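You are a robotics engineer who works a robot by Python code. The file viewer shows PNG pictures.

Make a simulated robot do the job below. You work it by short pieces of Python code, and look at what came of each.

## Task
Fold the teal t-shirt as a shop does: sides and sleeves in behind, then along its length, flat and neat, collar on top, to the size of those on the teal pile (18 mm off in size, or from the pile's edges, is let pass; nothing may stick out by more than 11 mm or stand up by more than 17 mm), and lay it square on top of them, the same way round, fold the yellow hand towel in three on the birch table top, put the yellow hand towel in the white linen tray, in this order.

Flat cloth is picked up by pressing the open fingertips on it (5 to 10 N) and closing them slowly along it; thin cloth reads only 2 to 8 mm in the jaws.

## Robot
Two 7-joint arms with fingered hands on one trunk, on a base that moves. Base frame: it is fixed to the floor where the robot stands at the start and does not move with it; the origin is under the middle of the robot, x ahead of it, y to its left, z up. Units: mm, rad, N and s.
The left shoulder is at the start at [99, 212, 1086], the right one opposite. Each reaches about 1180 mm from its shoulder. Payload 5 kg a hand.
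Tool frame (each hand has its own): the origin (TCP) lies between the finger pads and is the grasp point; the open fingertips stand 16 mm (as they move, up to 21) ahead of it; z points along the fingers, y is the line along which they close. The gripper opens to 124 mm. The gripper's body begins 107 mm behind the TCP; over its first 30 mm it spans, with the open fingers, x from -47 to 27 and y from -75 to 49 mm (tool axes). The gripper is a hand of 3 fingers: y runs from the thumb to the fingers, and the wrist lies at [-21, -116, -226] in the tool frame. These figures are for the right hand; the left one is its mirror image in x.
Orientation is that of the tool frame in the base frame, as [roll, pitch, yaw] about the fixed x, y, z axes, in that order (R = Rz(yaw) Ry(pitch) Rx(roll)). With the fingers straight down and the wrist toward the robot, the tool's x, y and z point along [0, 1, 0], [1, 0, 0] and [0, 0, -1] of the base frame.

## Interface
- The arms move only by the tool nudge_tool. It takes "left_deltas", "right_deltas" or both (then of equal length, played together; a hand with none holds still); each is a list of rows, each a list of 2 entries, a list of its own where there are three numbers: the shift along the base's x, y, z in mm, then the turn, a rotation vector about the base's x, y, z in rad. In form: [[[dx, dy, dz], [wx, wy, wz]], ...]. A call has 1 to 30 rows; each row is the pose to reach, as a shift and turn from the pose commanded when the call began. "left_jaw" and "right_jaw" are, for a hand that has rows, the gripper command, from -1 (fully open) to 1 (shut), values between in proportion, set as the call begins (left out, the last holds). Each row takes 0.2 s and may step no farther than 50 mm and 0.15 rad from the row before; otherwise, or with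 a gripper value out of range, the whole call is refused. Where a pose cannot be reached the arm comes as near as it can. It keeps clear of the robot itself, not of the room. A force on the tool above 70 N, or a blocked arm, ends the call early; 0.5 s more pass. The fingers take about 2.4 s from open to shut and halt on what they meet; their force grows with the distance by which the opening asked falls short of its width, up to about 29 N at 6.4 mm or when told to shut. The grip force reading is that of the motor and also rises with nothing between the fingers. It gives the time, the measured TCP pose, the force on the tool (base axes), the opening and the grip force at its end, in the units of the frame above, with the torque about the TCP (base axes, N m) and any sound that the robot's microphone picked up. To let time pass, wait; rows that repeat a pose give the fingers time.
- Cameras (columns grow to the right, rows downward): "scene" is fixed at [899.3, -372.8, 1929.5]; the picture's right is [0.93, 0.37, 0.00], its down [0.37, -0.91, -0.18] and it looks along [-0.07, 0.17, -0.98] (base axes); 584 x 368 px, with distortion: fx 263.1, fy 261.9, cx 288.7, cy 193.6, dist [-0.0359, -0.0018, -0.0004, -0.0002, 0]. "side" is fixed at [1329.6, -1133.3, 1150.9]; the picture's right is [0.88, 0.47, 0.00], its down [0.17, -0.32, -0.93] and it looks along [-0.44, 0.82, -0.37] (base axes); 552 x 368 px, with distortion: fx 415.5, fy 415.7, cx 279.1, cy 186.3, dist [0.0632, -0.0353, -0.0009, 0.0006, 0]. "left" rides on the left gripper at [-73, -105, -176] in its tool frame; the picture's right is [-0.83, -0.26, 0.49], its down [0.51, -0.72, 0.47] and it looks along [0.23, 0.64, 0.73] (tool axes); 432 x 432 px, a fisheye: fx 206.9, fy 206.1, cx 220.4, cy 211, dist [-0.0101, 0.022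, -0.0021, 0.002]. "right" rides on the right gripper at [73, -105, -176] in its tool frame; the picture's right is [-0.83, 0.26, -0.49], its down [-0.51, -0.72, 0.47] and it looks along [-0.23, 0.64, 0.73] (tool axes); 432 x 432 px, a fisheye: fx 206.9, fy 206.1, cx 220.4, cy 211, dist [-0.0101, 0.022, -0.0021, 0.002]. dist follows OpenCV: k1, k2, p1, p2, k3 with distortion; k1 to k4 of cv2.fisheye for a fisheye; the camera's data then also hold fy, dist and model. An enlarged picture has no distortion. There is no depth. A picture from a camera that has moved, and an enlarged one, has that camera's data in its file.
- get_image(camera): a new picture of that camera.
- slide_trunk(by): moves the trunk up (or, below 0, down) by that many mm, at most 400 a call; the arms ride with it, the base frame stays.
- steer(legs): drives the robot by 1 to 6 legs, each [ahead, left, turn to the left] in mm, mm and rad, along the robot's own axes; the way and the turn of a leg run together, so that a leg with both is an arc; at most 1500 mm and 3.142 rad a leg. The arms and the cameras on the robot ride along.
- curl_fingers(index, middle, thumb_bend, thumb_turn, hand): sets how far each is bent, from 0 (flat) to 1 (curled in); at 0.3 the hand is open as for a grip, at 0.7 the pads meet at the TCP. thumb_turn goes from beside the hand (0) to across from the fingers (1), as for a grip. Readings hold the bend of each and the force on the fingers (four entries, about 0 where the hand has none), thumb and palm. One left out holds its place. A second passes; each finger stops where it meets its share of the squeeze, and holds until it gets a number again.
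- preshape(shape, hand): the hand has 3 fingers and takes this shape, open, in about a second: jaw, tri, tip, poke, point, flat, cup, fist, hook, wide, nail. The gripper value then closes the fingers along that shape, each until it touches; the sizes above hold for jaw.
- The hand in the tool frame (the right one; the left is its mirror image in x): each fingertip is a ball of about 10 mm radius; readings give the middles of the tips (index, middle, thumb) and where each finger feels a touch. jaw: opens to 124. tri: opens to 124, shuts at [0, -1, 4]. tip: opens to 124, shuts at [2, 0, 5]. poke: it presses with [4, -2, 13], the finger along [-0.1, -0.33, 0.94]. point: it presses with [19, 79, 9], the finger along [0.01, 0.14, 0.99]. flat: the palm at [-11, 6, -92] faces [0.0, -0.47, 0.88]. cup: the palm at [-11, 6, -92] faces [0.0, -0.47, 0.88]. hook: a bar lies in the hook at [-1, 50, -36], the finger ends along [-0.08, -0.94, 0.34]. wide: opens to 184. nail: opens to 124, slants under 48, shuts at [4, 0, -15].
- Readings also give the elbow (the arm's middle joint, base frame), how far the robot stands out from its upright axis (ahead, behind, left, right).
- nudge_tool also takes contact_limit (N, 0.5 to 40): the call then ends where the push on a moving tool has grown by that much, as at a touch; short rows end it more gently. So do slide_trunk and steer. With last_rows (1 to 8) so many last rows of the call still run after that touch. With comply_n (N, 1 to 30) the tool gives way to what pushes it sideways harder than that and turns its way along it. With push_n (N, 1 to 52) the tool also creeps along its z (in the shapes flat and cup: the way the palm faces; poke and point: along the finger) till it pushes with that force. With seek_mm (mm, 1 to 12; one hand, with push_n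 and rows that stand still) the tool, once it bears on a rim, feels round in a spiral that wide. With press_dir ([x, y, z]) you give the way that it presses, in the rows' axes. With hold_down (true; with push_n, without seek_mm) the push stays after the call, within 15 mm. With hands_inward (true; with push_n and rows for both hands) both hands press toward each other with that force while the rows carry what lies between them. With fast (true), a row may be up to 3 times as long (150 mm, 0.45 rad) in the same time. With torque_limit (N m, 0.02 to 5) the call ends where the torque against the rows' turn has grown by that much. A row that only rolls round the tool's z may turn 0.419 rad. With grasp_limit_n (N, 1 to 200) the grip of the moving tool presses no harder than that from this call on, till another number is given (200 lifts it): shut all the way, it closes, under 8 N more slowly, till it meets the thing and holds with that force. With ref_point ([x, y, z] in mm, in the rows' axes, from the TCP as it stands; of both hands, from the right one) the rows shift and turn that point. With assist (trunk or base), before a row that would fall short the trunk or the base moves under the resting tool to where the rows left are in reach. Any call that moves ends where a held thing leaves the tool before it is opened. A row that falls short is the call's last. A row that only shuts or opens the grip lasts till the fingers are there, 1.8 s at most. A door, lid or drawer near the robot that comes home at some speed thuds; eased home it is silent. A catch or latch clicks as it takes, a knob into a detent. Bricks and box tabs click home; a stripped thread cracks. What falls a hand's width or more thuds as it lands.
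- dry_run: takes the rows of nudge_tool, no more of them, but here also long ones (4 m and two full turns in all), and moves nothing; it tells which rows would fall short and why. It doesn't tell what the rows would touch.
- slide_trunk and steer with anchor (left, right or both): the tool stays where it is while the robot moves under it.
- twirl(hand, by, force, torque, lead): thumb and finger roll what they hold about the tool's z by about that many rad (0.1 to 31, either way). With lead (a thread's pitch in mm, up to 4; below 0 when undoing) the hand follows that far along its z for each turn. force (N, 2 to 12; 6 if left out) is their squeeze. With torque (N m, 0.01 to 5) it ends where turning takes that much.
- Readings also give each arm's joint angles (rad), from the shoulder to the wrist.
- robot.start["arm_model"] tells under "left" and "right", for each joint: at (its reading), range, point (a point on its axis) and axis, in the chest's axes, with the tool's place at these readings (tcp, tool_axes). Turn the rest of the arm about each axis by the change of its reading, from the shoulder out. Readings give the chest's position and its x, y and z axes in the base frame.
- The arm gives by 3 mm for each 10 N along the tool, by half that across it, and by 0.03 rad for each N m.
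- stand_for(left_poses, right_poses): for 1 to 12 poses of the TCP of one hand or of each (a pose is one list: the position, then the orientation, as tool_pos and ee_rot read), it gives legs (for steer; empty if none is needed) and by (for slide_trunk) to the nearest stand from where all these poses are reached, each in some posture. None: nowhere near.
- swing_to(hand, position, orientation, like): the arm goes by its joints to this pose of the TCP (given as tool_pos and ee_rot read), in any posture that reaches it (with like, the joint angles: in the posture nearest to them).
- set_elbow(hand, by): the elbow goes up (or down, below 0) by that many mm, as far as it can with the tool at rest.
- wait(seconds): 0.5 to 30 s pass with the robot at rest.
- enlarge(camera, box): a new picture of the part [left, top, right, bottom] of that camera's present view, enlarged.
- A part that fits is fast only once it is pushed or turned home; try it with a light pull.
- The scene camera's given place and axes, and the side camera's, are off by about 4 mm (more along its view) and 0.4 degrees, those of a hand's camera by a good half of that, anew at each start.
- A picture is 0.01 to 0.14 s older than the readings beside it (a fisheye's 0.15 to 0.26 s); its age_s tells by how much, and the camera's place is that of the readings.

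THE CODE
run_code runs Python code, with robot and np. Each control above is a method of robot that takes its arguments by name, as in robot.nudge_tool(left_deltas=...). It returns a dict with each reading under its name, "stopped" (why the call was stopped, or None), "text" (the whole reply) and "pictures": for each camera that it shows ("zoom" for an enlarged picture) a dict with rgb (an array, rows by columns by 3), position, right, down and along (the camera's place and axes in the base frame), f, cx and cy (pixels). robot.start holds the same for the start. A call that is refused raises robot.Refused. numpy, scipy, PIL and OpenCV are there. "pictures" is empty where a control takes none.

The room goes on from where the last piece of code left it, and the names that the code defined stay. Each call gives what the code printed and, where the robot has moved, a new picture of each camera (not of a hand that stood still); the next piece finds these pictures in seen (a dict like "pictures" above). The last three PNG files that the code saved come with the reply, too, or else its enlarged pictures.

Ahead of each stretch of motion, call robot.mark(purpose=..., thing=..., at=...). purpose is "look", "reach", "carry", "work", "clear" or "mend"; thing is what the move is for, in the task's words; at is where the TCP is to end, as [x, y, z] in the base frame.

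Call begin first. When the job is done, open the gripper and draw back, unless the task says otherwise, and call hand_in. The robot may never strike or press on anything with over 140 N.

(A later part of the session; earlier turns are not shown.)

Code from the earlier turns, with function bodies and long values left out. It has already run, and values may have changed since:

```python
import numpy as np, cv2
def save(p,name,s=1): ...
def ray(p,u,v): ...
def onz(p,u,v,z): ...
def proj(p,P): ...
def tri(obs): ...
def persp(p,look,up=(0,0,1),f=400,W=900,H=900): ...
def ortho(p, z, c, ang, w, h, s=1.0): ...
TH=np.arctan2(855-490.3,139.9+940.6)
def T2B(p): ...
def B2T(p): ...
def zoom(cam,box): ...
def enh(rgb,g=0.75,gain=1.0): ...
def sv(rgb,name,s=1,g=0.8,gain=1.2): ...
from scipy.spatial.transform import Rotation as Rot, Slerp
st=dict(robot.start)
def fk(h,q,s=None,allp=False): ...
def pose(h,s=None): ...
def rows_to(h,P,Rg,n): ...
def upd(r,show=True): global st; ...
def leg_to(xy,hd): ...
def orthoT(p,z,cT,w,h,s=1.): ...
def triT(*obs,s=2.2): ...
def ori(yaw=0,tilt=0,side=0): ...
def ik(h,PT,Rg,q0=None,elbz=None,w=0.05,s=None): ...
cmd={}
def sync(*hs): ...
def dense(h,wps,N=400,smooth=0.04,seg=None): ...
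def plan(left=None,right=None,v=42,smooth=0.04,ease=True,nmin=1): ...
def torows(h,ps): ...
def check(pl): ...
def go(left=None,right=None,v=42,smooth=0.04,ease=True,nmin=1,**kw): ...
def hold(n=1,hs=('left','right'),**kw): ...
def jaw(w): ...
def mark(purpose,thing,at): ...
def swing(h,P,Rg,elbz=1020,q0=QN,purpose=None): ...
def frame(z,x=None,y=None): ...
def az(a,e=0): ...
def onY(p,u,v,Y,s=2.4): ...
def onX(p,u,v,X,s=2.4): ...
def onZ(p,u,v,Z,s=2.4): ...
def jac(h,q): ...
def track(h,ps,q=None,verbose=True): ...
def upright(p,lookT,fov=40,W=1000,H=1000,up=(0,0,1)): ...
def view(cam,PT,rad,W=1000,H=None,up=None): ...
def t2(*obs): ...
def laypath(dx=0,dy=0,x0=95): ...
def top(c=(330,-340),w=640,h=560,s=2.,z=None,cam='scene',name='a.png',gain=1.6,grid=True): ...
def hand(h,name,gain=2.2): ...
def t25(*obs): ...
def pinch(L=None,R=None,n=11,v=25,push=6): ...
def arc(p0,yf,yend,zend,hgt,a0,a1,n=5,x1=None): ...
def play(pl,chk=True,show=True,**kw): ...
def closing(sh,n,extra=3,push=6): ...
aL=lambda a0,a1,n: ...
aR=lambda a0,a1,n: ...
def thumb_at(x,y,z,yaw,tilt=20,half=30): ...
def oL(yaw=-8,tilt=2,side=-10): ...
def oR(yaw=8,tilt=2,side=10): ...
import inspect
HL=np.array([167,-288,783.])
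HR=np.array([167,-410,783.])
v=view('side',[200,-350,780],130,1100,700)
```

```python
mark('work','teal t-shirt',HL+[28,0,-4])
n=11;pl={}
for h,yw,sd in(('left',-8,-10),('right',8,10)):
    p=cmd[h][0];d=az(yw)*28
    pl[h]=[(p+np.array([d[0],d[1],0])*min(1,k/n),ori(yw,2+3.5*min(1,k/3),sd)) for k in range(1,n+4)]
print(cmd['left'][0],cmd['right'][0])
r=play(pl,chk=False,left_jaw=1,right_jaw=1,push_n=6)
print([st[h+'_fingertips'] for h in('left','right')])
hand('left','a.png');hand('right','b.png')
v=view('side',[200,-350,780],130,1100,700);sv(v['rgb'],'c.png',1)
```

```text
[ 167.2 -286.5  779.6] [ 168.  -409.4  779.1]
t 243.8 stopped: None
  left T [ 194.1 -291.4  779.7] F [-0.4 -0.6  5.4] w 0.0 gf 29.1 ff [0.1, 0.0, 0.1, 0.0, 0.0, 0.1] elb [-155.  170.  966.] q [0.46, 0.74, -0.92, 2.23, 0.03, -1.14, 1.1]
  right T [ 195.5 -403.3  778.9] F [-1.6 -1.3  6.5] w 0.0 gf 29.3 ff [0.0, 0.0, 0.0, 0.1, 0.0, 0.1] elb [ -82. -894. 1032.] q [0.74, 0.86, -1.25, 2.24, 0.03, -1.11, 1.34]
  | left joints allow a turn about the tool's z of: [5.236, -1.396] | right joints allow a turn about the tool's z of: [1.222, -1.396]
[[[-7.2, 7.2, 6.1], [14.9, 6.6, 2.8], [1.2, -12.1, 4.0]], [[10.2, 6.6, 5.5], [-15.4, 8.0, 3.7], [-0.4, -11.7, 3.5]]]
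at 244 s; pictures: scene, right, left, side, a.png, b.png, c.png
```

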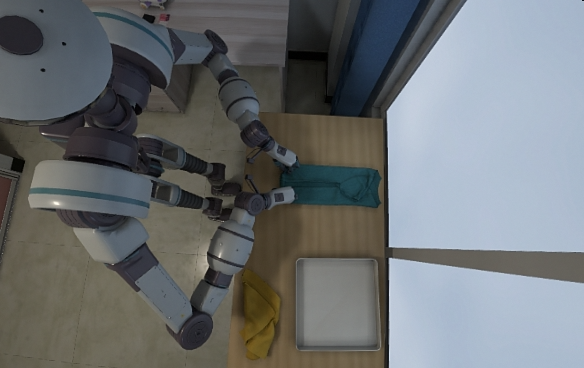

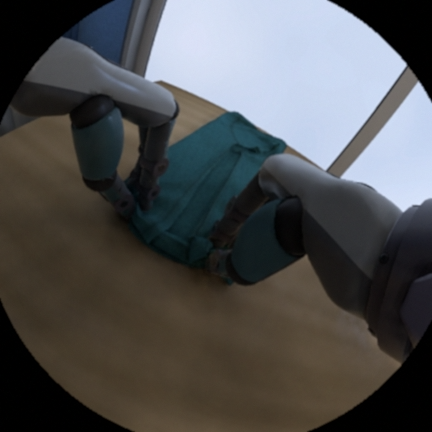

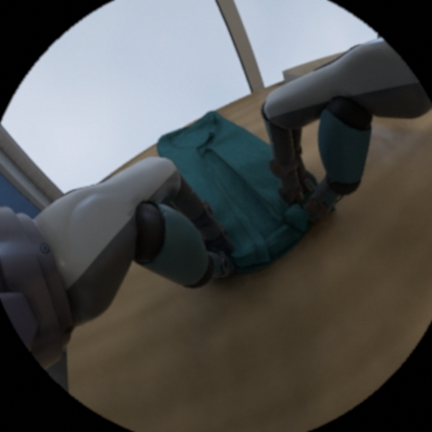

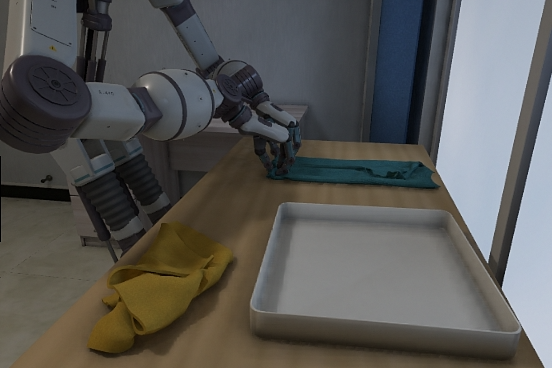

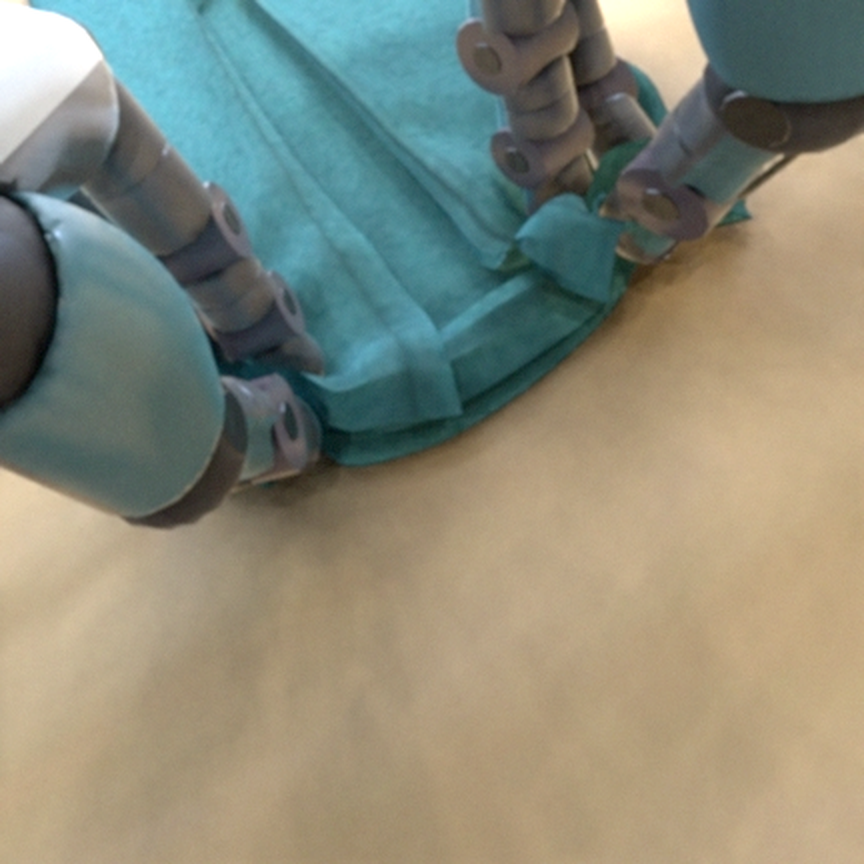

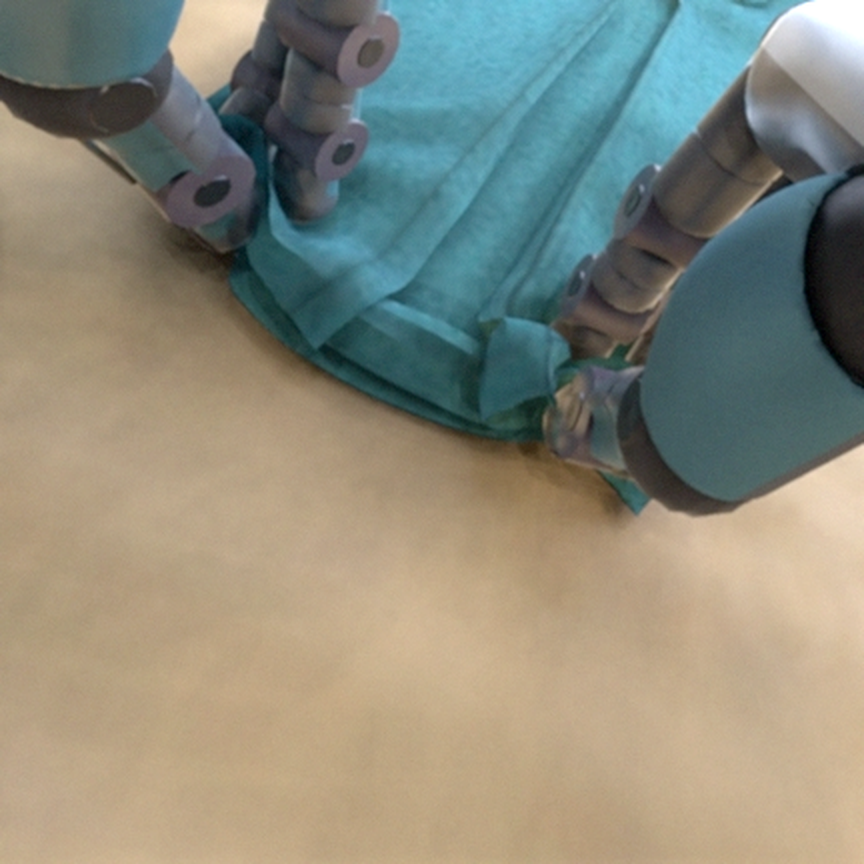

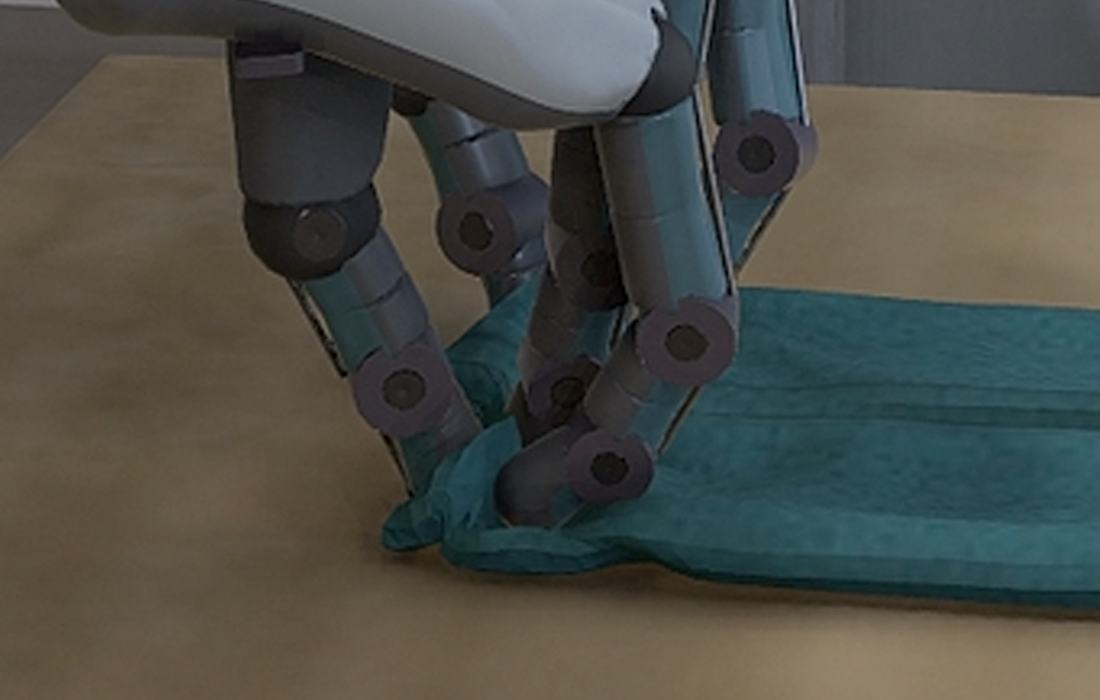

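```python
YL,YR=-291.5,-404.0
oL2=lambda t:ori(-8,t,-10);oR2=lambda t:ori(8,t,10)
mark('work','teal t-shirt',[105,YL,828])
r=go(left=[([185,YL,800],oL2(5)),([150,YL,820],oL2(3)),([105,YL,828],oL2(0))],right=[([185,YR,800],oR2(5)),([150,YR,820],oR2(3)),([105,YR,828],oR2(0))],v=18)
tp=top((330,-350),420,640,1.8,name='a.png')
hand('right','b.png')
v=view('side',[200,-350,790],170,1100,700);sv(v['rgb'],'c.png',1)
```

```text
t 246.5 stopped: None
  left T [ 104.5 -292.7  824.5] F [ 0.7 -0.4 -0.9] w 0.0 gf 28.5 ff [0.1, 0.1, 0.1, 0.0, 0.1, 0.0] elb [-179.  186.  974.] q [0.4, 0.78, -0.93, 2.45, 0.05, -1.33, 1.12]
  right T [ 105.2 -404.2  826.3] F [ 1.  -0.1  0.1] w 0.0 gf 28.6 ff [0.1, 0.0, 0.1, 0.1, 0.0, 0.1] elb [-106. -911. 1041.] q [0.7, 0.91, -1.26, 2.46, 0.06, -1.3, 1.37]
  | left joints allow a turn about the tool's z of: [5.411, -1.047] | right joints allow a turn about the tool's z of: [1.047, -5.411]
at 246 s; pictures: scene, right, left, side, a.png, b.png, c.png
```

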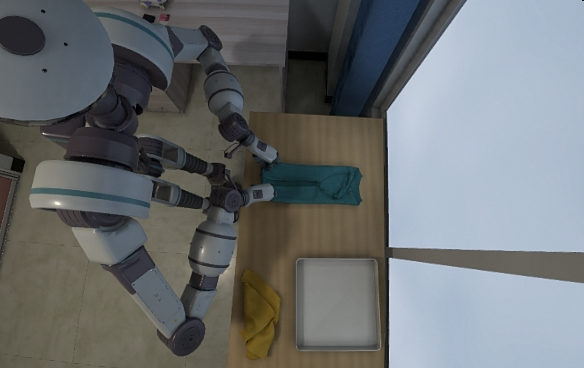

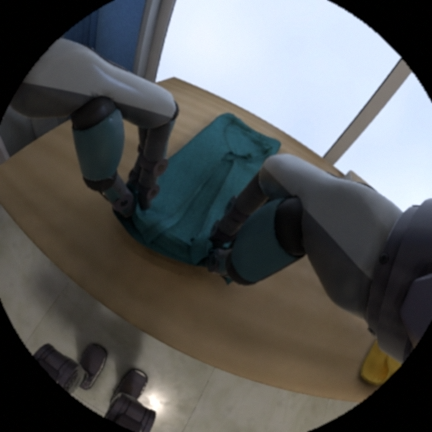

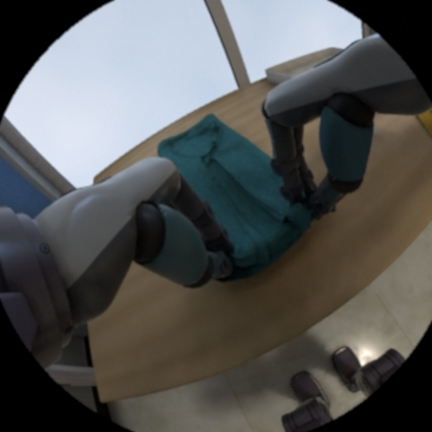

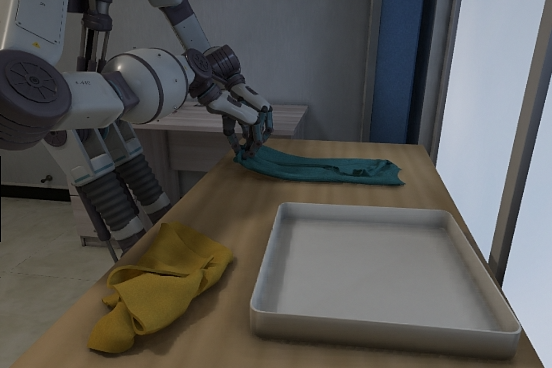

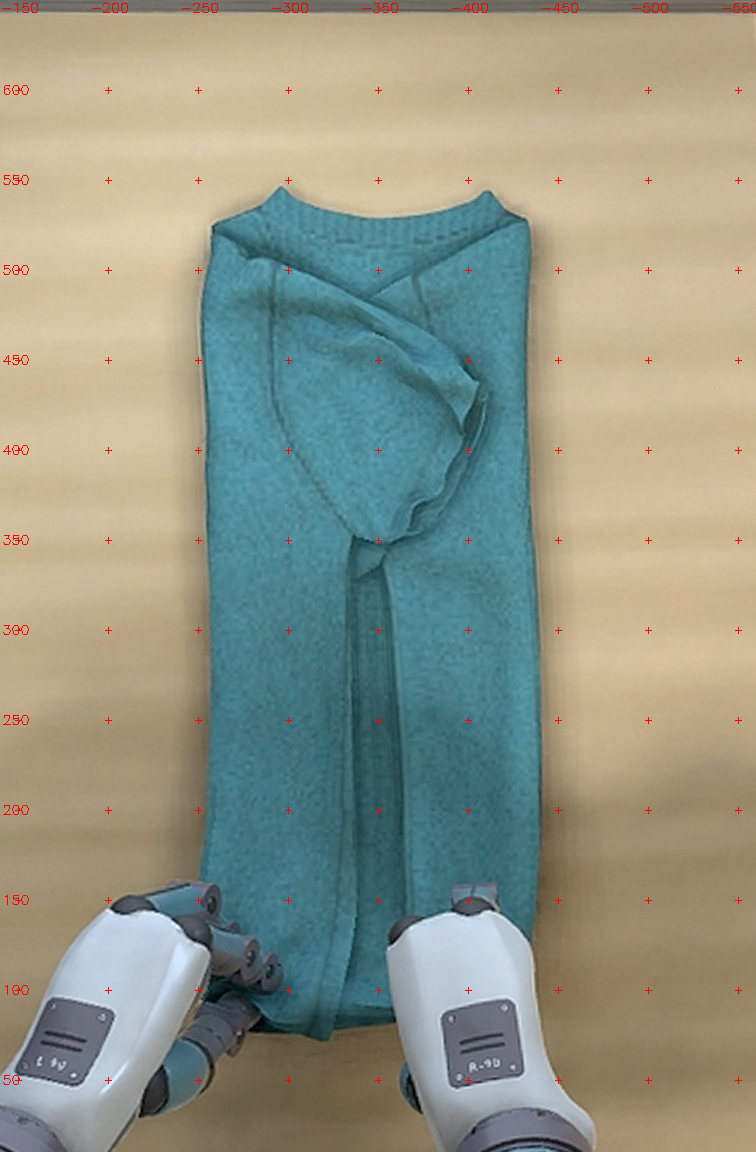

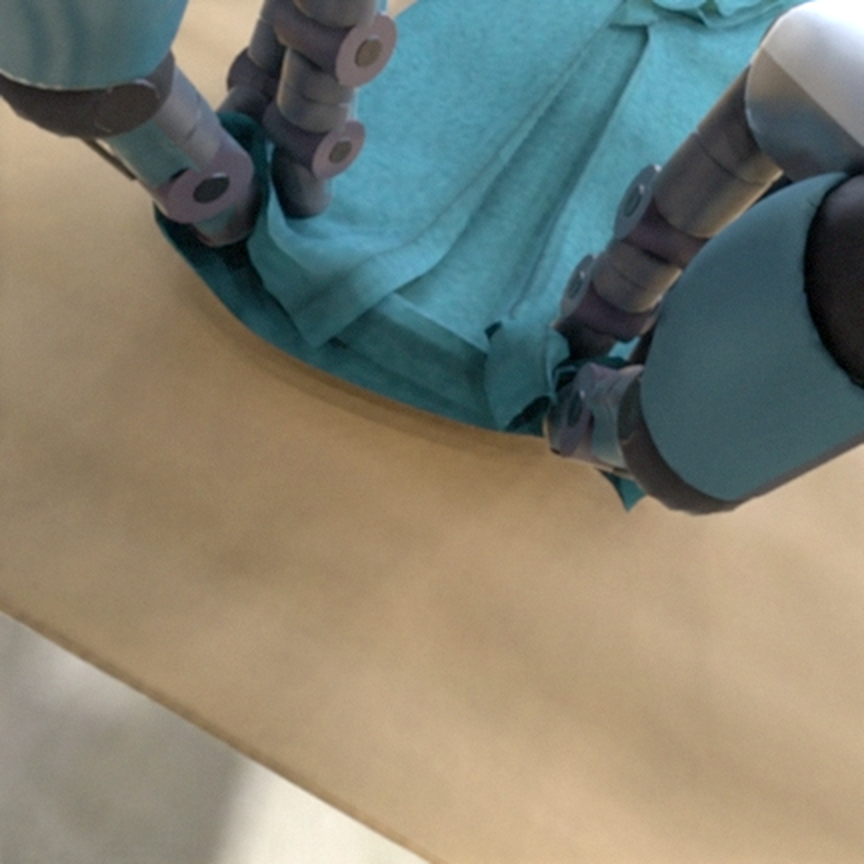

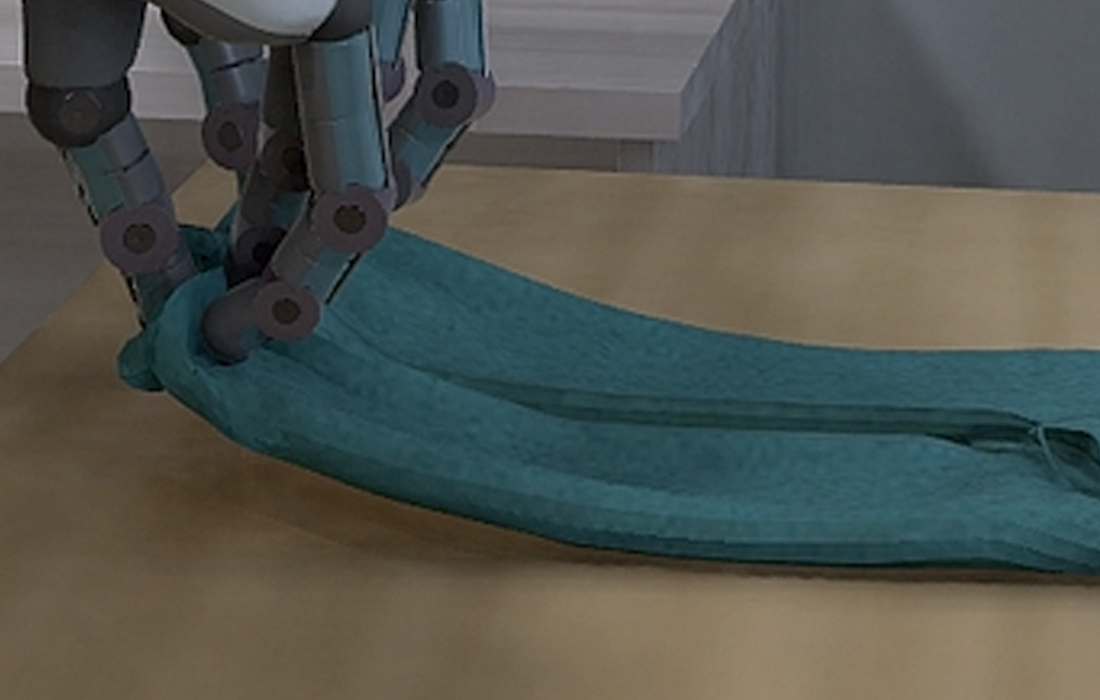

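```python
path=[(130,866,0,0),(190,900,1,2),(280,920,3,3),(370,900,5,2),(430,862,6,0),(460,826,6,-3)]
mark('work','teal t-shirt',[460,YL+6,826])
r=go(left=[([x,YL+dy,z],oL2(t)) for x,z,dy,t in path],right=[([x,YR+dy,z],oR2(t)) for x,z,dy,t in path],v=24)
tp=top((400,-350),420,420,2.2,name='a.png')
hand('right','b.png')
v=view('side',[410,-350,790],170,1100,700);sv(v['rgb'],'c.png',1)
```

```text
t 250.7 stopped: None
  left T [ 461.3 -284.3  827.7] F [-0.5 -0.1 -1.1] w 0.0 gf 28.4 ff [0.0, 0.0, 0.0, 0.0, 0.1, 0.1] elb [ 34.  81. 992.] q [0.91, 0.51, -0.81, 1.68, 0.54, -1.18, 0.72]
  right T [ 460.3 -397.8  826.5] F [ 0.5 -0.4 -1.3] w 0.0 gf 28.7 ff [0.1, 0.1, 0.0, 0.1, 0.0, 0.1] elb [  75. -805. 1061.] q [1.12, 0.62, -1.13, 1.68, 0.64, -1.06, 0.92]
  | left joints allow a turn about the tool's z of: [3.491, -1.396] | right joints allow a turn about the tool's z of: [2.443, -3.491]
at 251 s; pictures: scene, right, left, side, a.png, b.png, c.png
```

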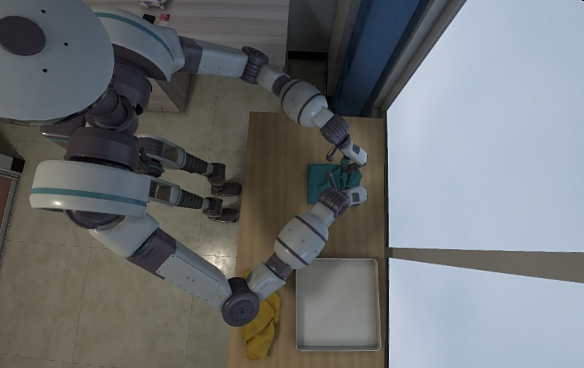

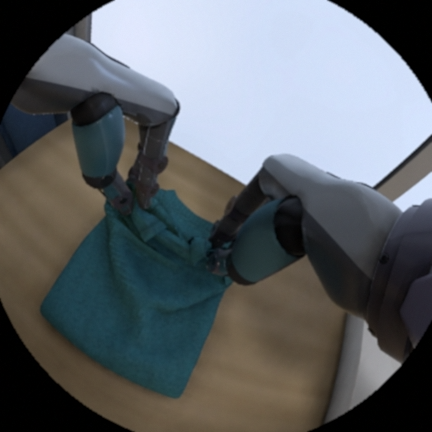

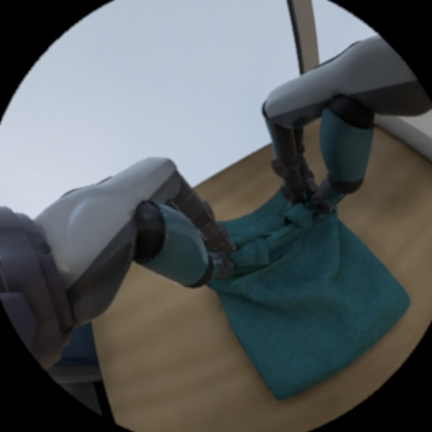

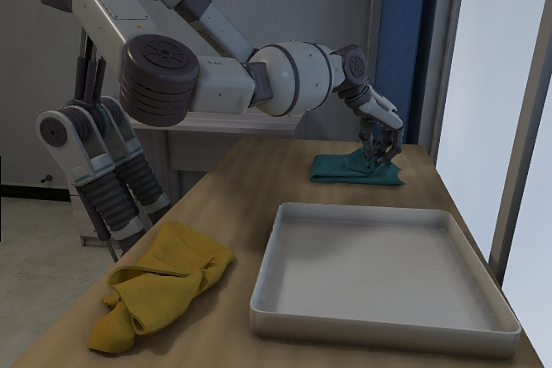

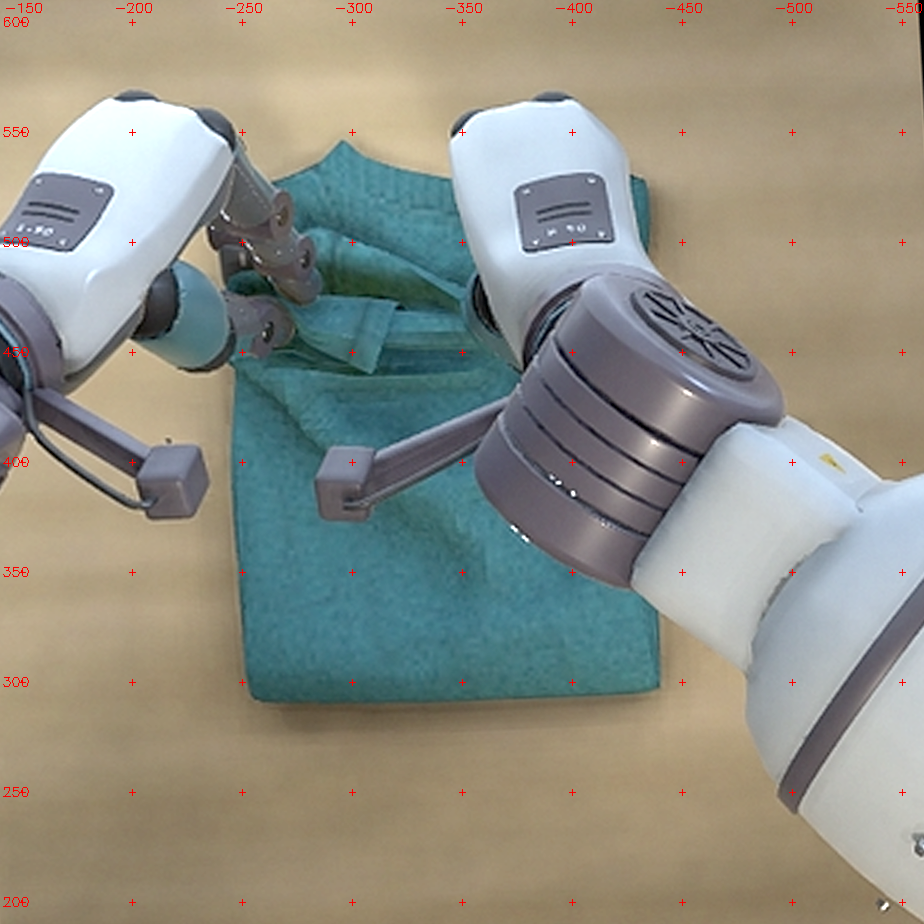

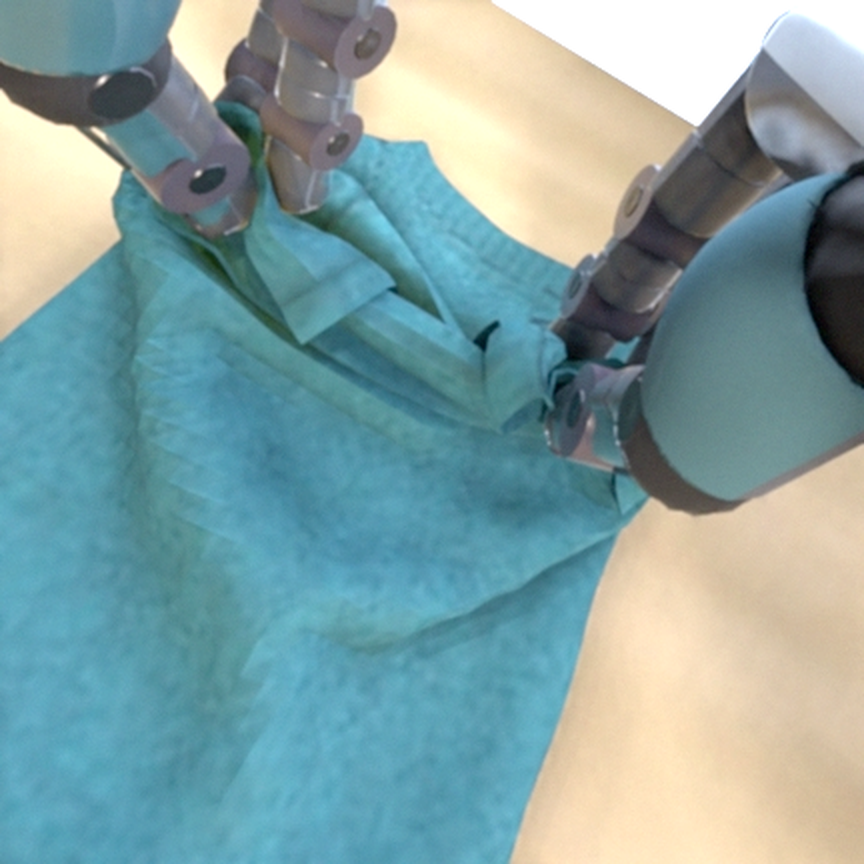

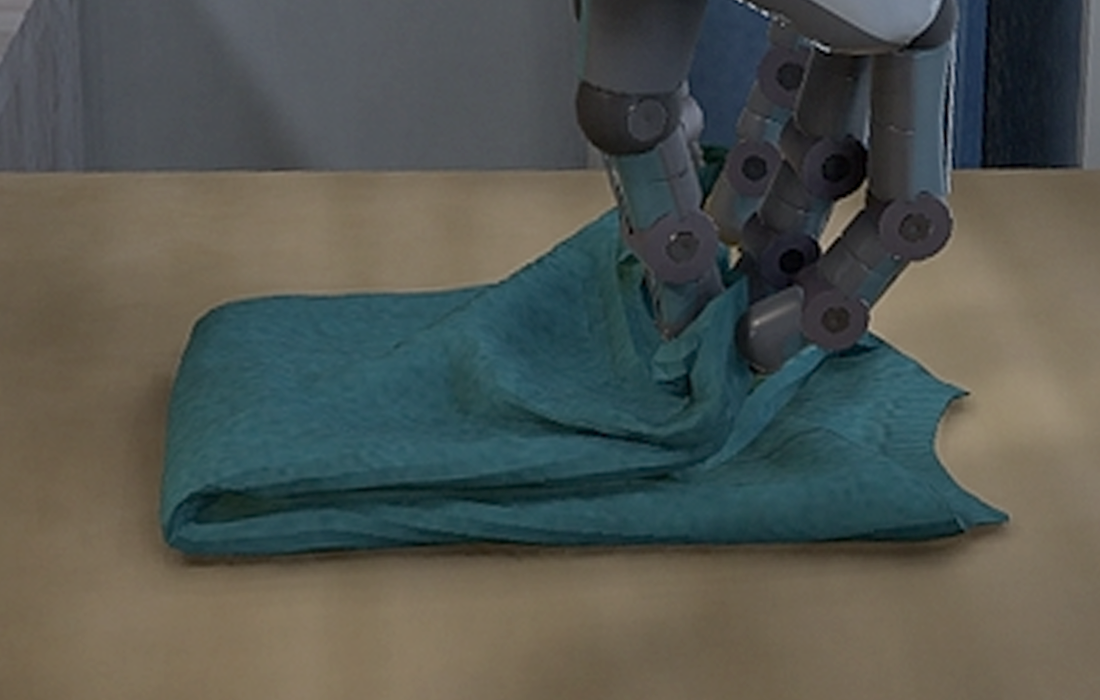

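```python
mark('work','teal t-shirt',[479,-288,804])
r=go(left=[([472,-287,816],oL2(-5)),([479,-288.5,804],oL2(-6))],right=[([473,-400,815],oR2(-5)),([481,-401.5,803],oR2(-6))],v=12,show=False)
v=view('side',[410,-350,790],170,1100,700);sv(v['rgb'],'a.png',1)
r=go(left=[([487,-289,804],oL2(-2))],right=[([489,-401,803],oR2(-2))],v=3,nmin=4,left_jaw=jaw(36),right_jaw=jaw(36))
hand('right','b.png')
v=view('side',[410,-350,790],170,1100,700);sv(v['rgb'],'c.png',1)
```

```text
t 254.0 stopped: None
  left T [ 484.7 -287.9  803.8] F [-0.4  0.6  0.4] w 36.5 gf 0.0 ff [0.0, 0.0, 0.1, 0.1, 0.0, 0.0] elb [ 44.  65. 991.] q [0.93, 0.48, -0.83, 1.59, 0.53, -1.12, 0.7]
  right T [ 488.5 -400.1  802.3] F [-0.6  0.4  0.1] w 36.0 gf 0.1 ff [0.0, 0.1, 0.0, 0.0, 0.0, 0.0] elb [  81. -789. 1058.] q [1.13, 0.58, -1.14, 1.57, 0.65, -1.0, 0.88]
  | left joints allow a turn about the tool's z of: [3.316, -1.571] | right joints allow a turn about the tool's z of: [2.618, -3.142]
at 254 s; pictures: scene, right, left, side, a.png, b.png, c.png
```

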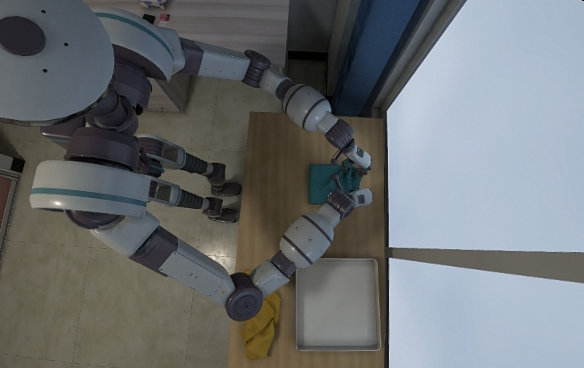

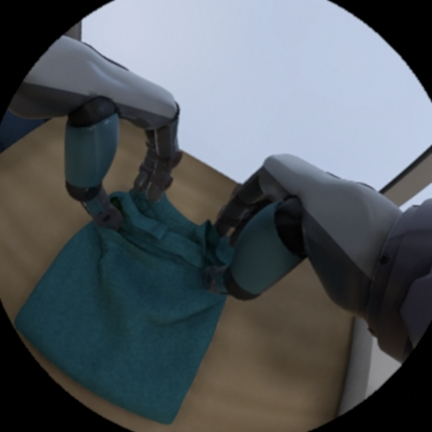

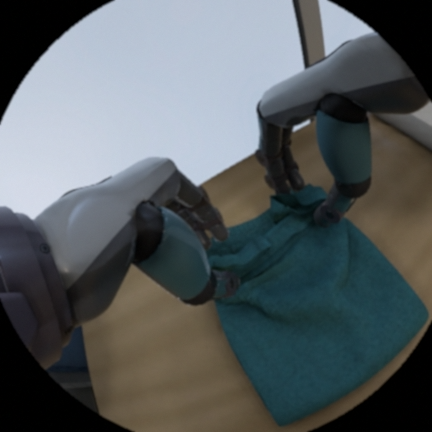

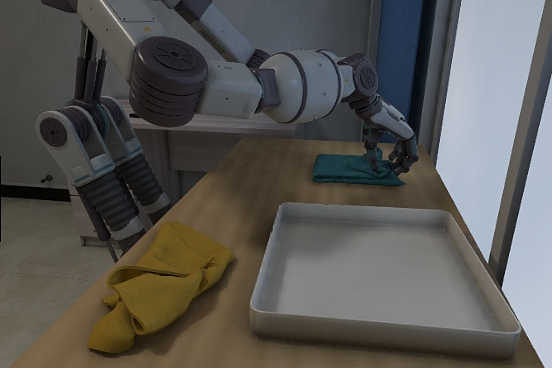

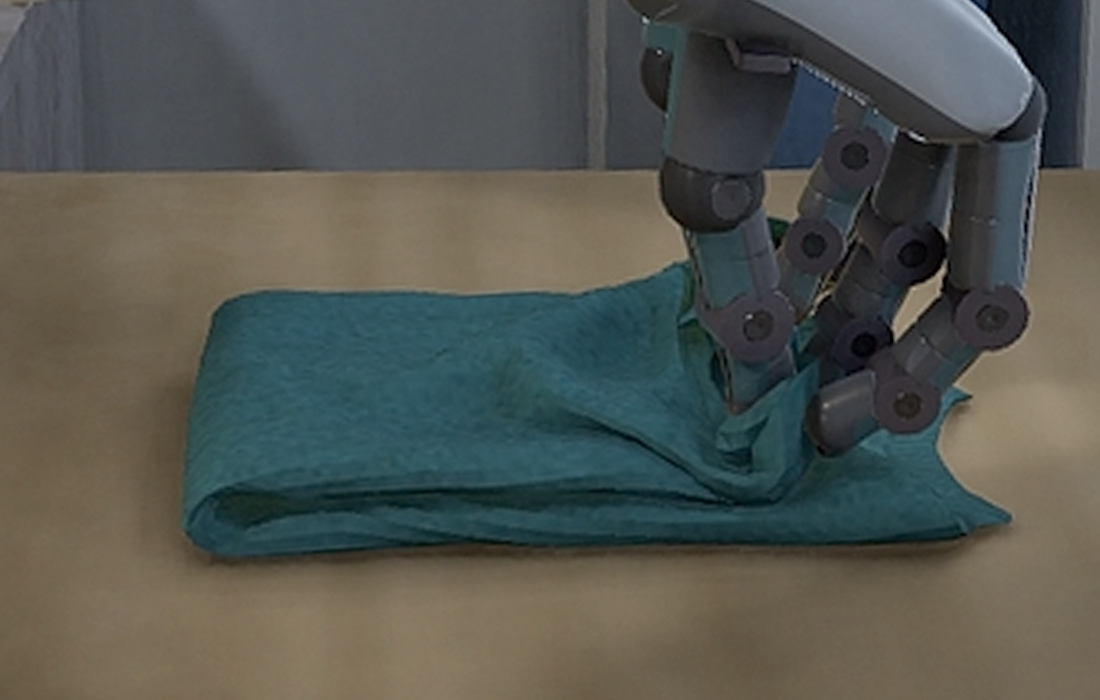

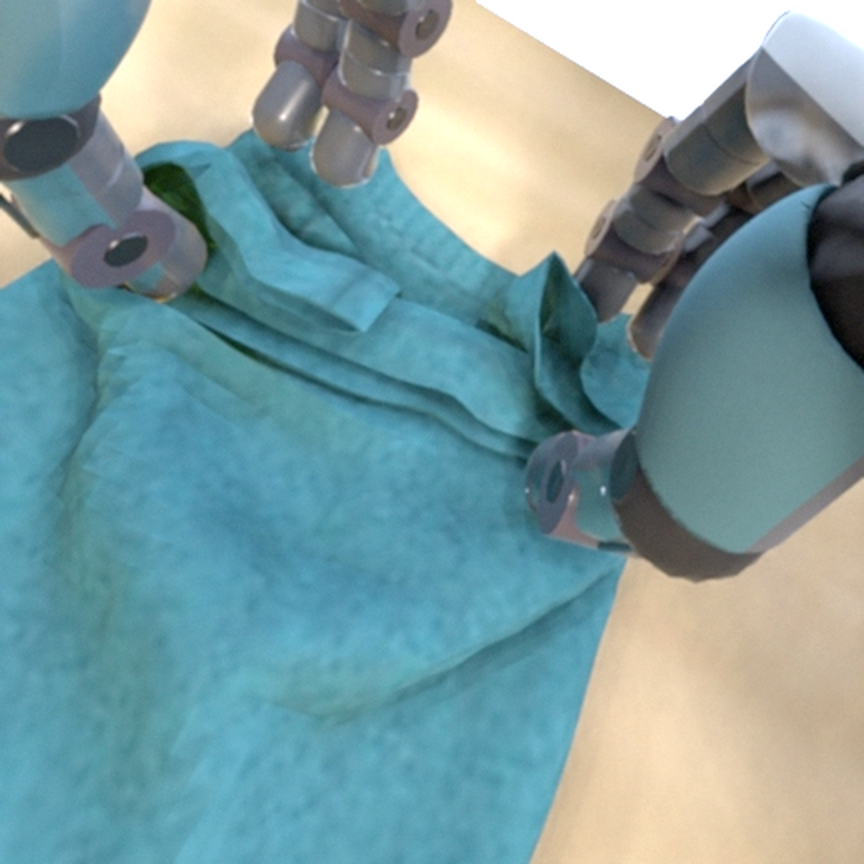

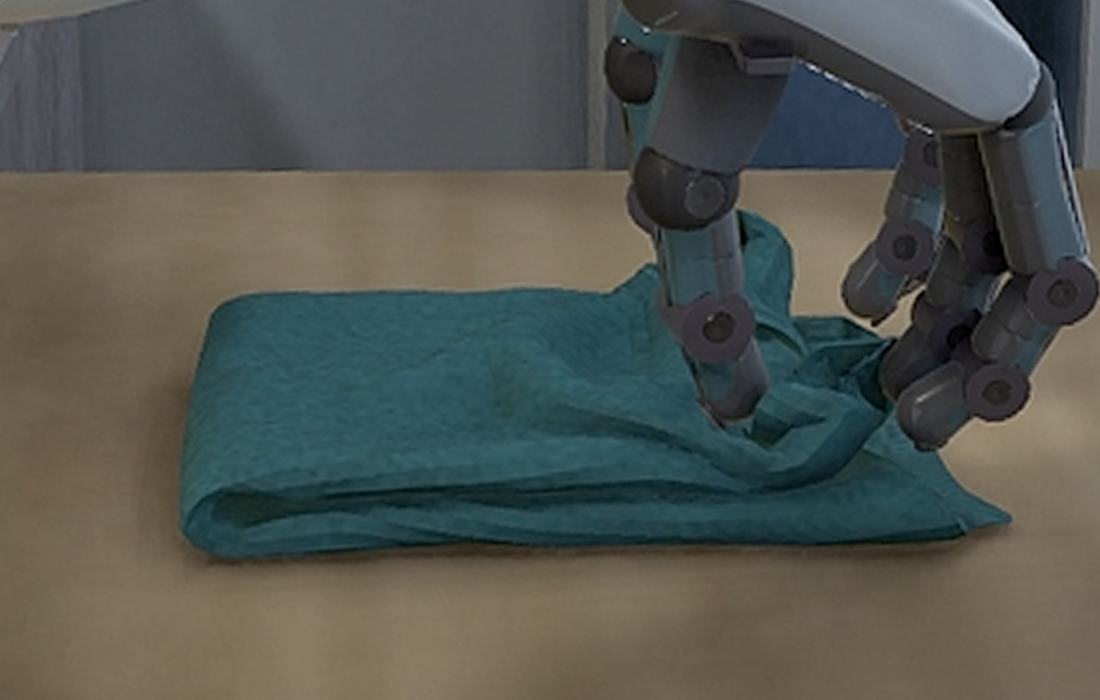

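```python
def th(x,y,z,R,half=28):
    # thumb ball centre over (x,y), nail at height z
    M=Rot.from_euler('z',-TH)*R
    c=M.apply([0,-half,4]);nl=M.apply([0,-half-3,20.5])
    return ([x-c[0],y-c[1],z-nl[2]],R)
for h in('left','right'):
    M=Rot.from_euler('z',-TH)*pose(h)[1];print(B2T(pose(h)[0])+M.apply([0,-28,4]),B2T(pose(h)[0])+M.apply([0,-31,20.5]))
L=[th(472,-286,784,oL2(10)),th(500,-286,783,oL2(20)),th(530,-286,780,oL2(20)),th(545,-286,784,oL2(20)),th(552,-286,815,oL2(14))]
R=[th(475,-402,782,oR2(10)),th(502,-403,780,oR2(20)),th(531,-403,776,oR2(20)),th(545,-403,780,oR2(20)),th(552,-403,815,oR2(14))]
print([np.round(l[0]) for l in L])
mark('work','teal t-shirt',L[-1][0])
r=go(left=L,right=R,v=14)
tp=top((420,-350),420,420,2.2,name='a.png')
hand('right','b.png')
v=view('side',[430,-350,790],170,1100,700);sv(v['rgb'],'c.png',1)
```

```text
[ 456.7 -284.7  800.8] [ 452.8 -287.1  784.7]
[ 460.5 -403.5  799.5] [ 456.5 -401.1  783.3]
[array([ 499., -289.,  809.]), array([ 525., -289.,  813.]), array([ 555., -289.,  810.]), array([ 570., -289.,  814.]), array([ 578., -289.,  842.])]
t 258.0 stopped: None
  left T [ 578.1 -289.8  842.4] F [ 0.9 -0.4 -0.3] w 36.5 gf 0.0 ff [0.1, 0.1, 0.0, 0.1, 0.1, 0.0] elb [  63.   50. 1001.] q [0.97, 0.44, -0.82, 1.48, 0.38, -0.85, 0.69]
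  right T [ 578.2 -400.3  843.8] F [0.5 0.1 0. ] w 36.4 gf 0.1 ff [0.0, 0.0, 0.0, 0.0, 0.1, 0.0] elb [  93. -778. 1063.] q [1.15, 0.55, -1.12, 1.48, 0.43, -0.76, 0.94]
  | left joints allow a turn about the tool's z of: [3.142, -1.745] | right joints allow a turn about the tool's z of: [2.967, -0.524]
at 258 s; pictures: scene, right, left, side, a.png, b.png, c.png
```

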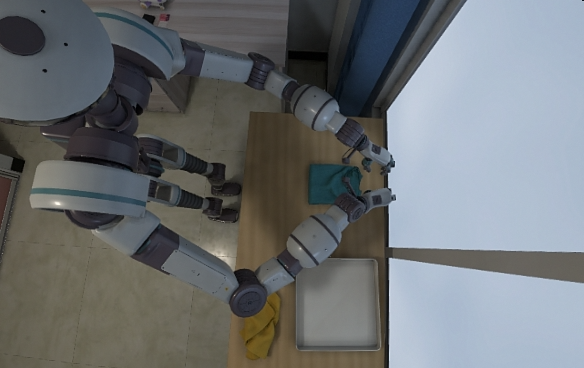

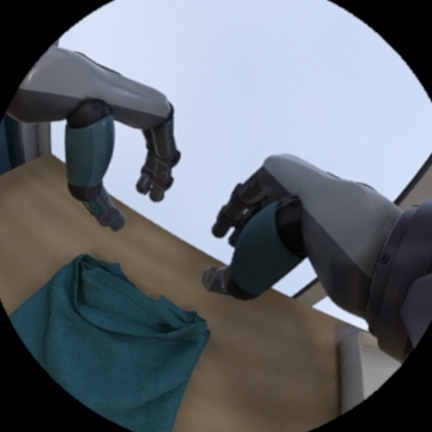

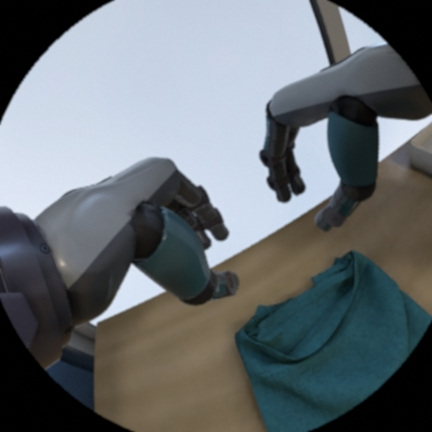

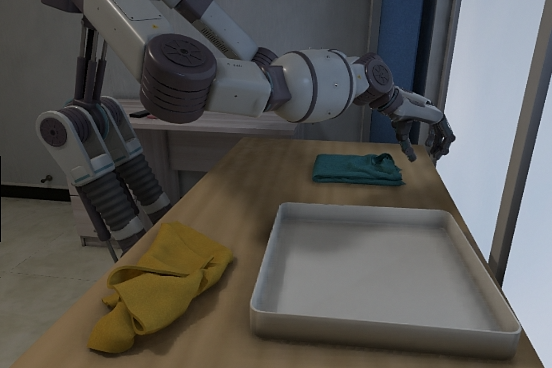

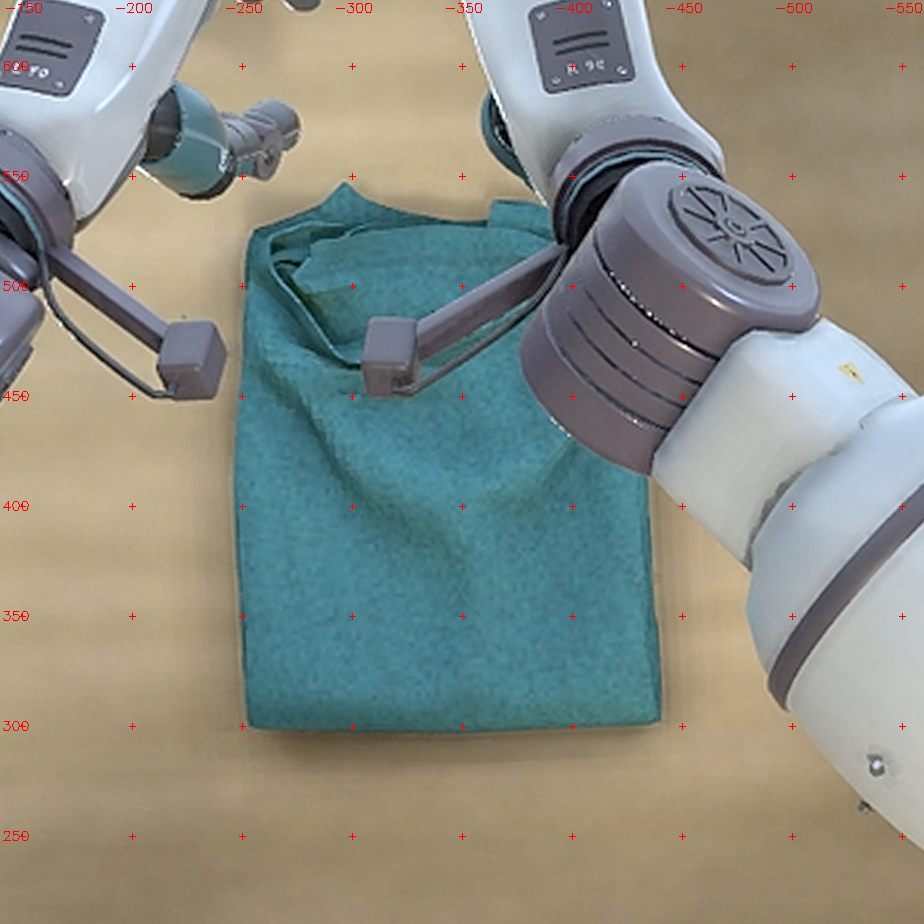

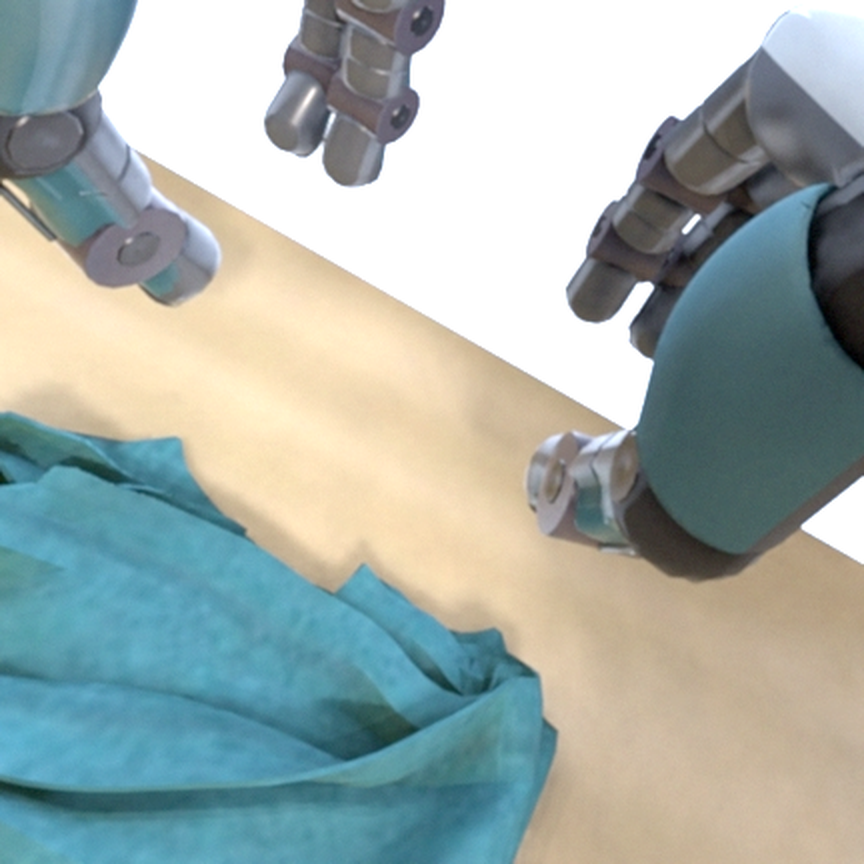

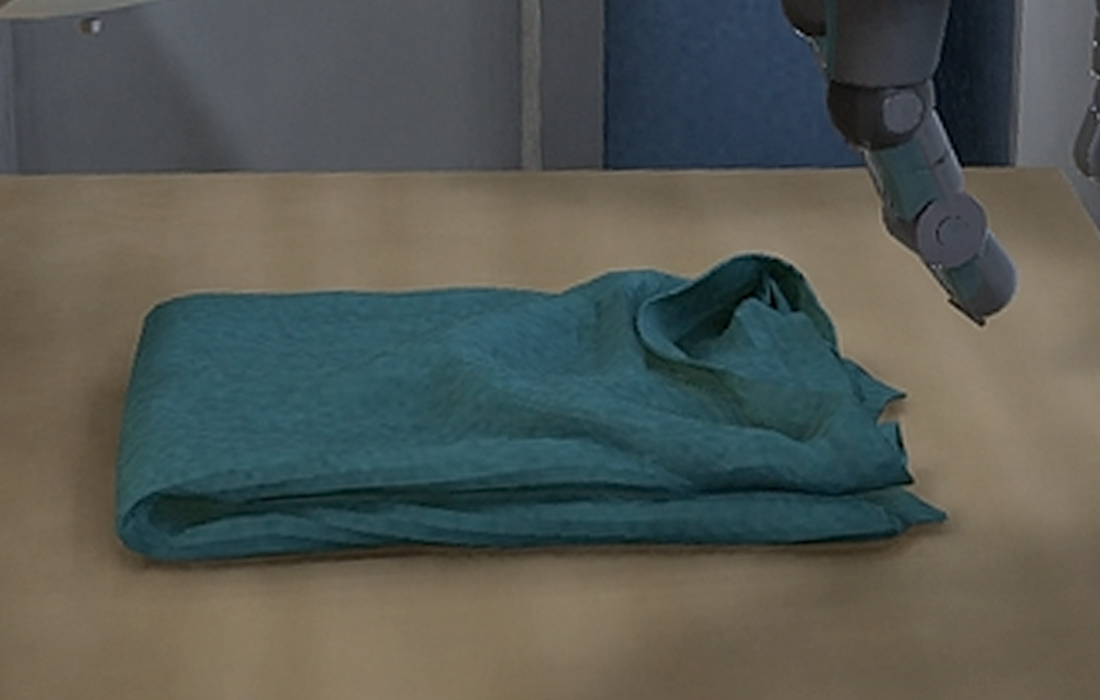

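```python
VL=view('left',[470,-345,780],110,1000,800);sv(VL['rgb'],'a.png',1,gain=2.0)
VR=view('right',[470,-345,780],110,1000,800);sv(VR['rgb'],'b.png',1,gain=2.0)
VS=view('side',[470,-345,780],100,1000,700);sv(VS['rgb'],'c.png',1,gain=2.0)
```

```text
at 258 s; pictures: a.png, b.png, c.png
```

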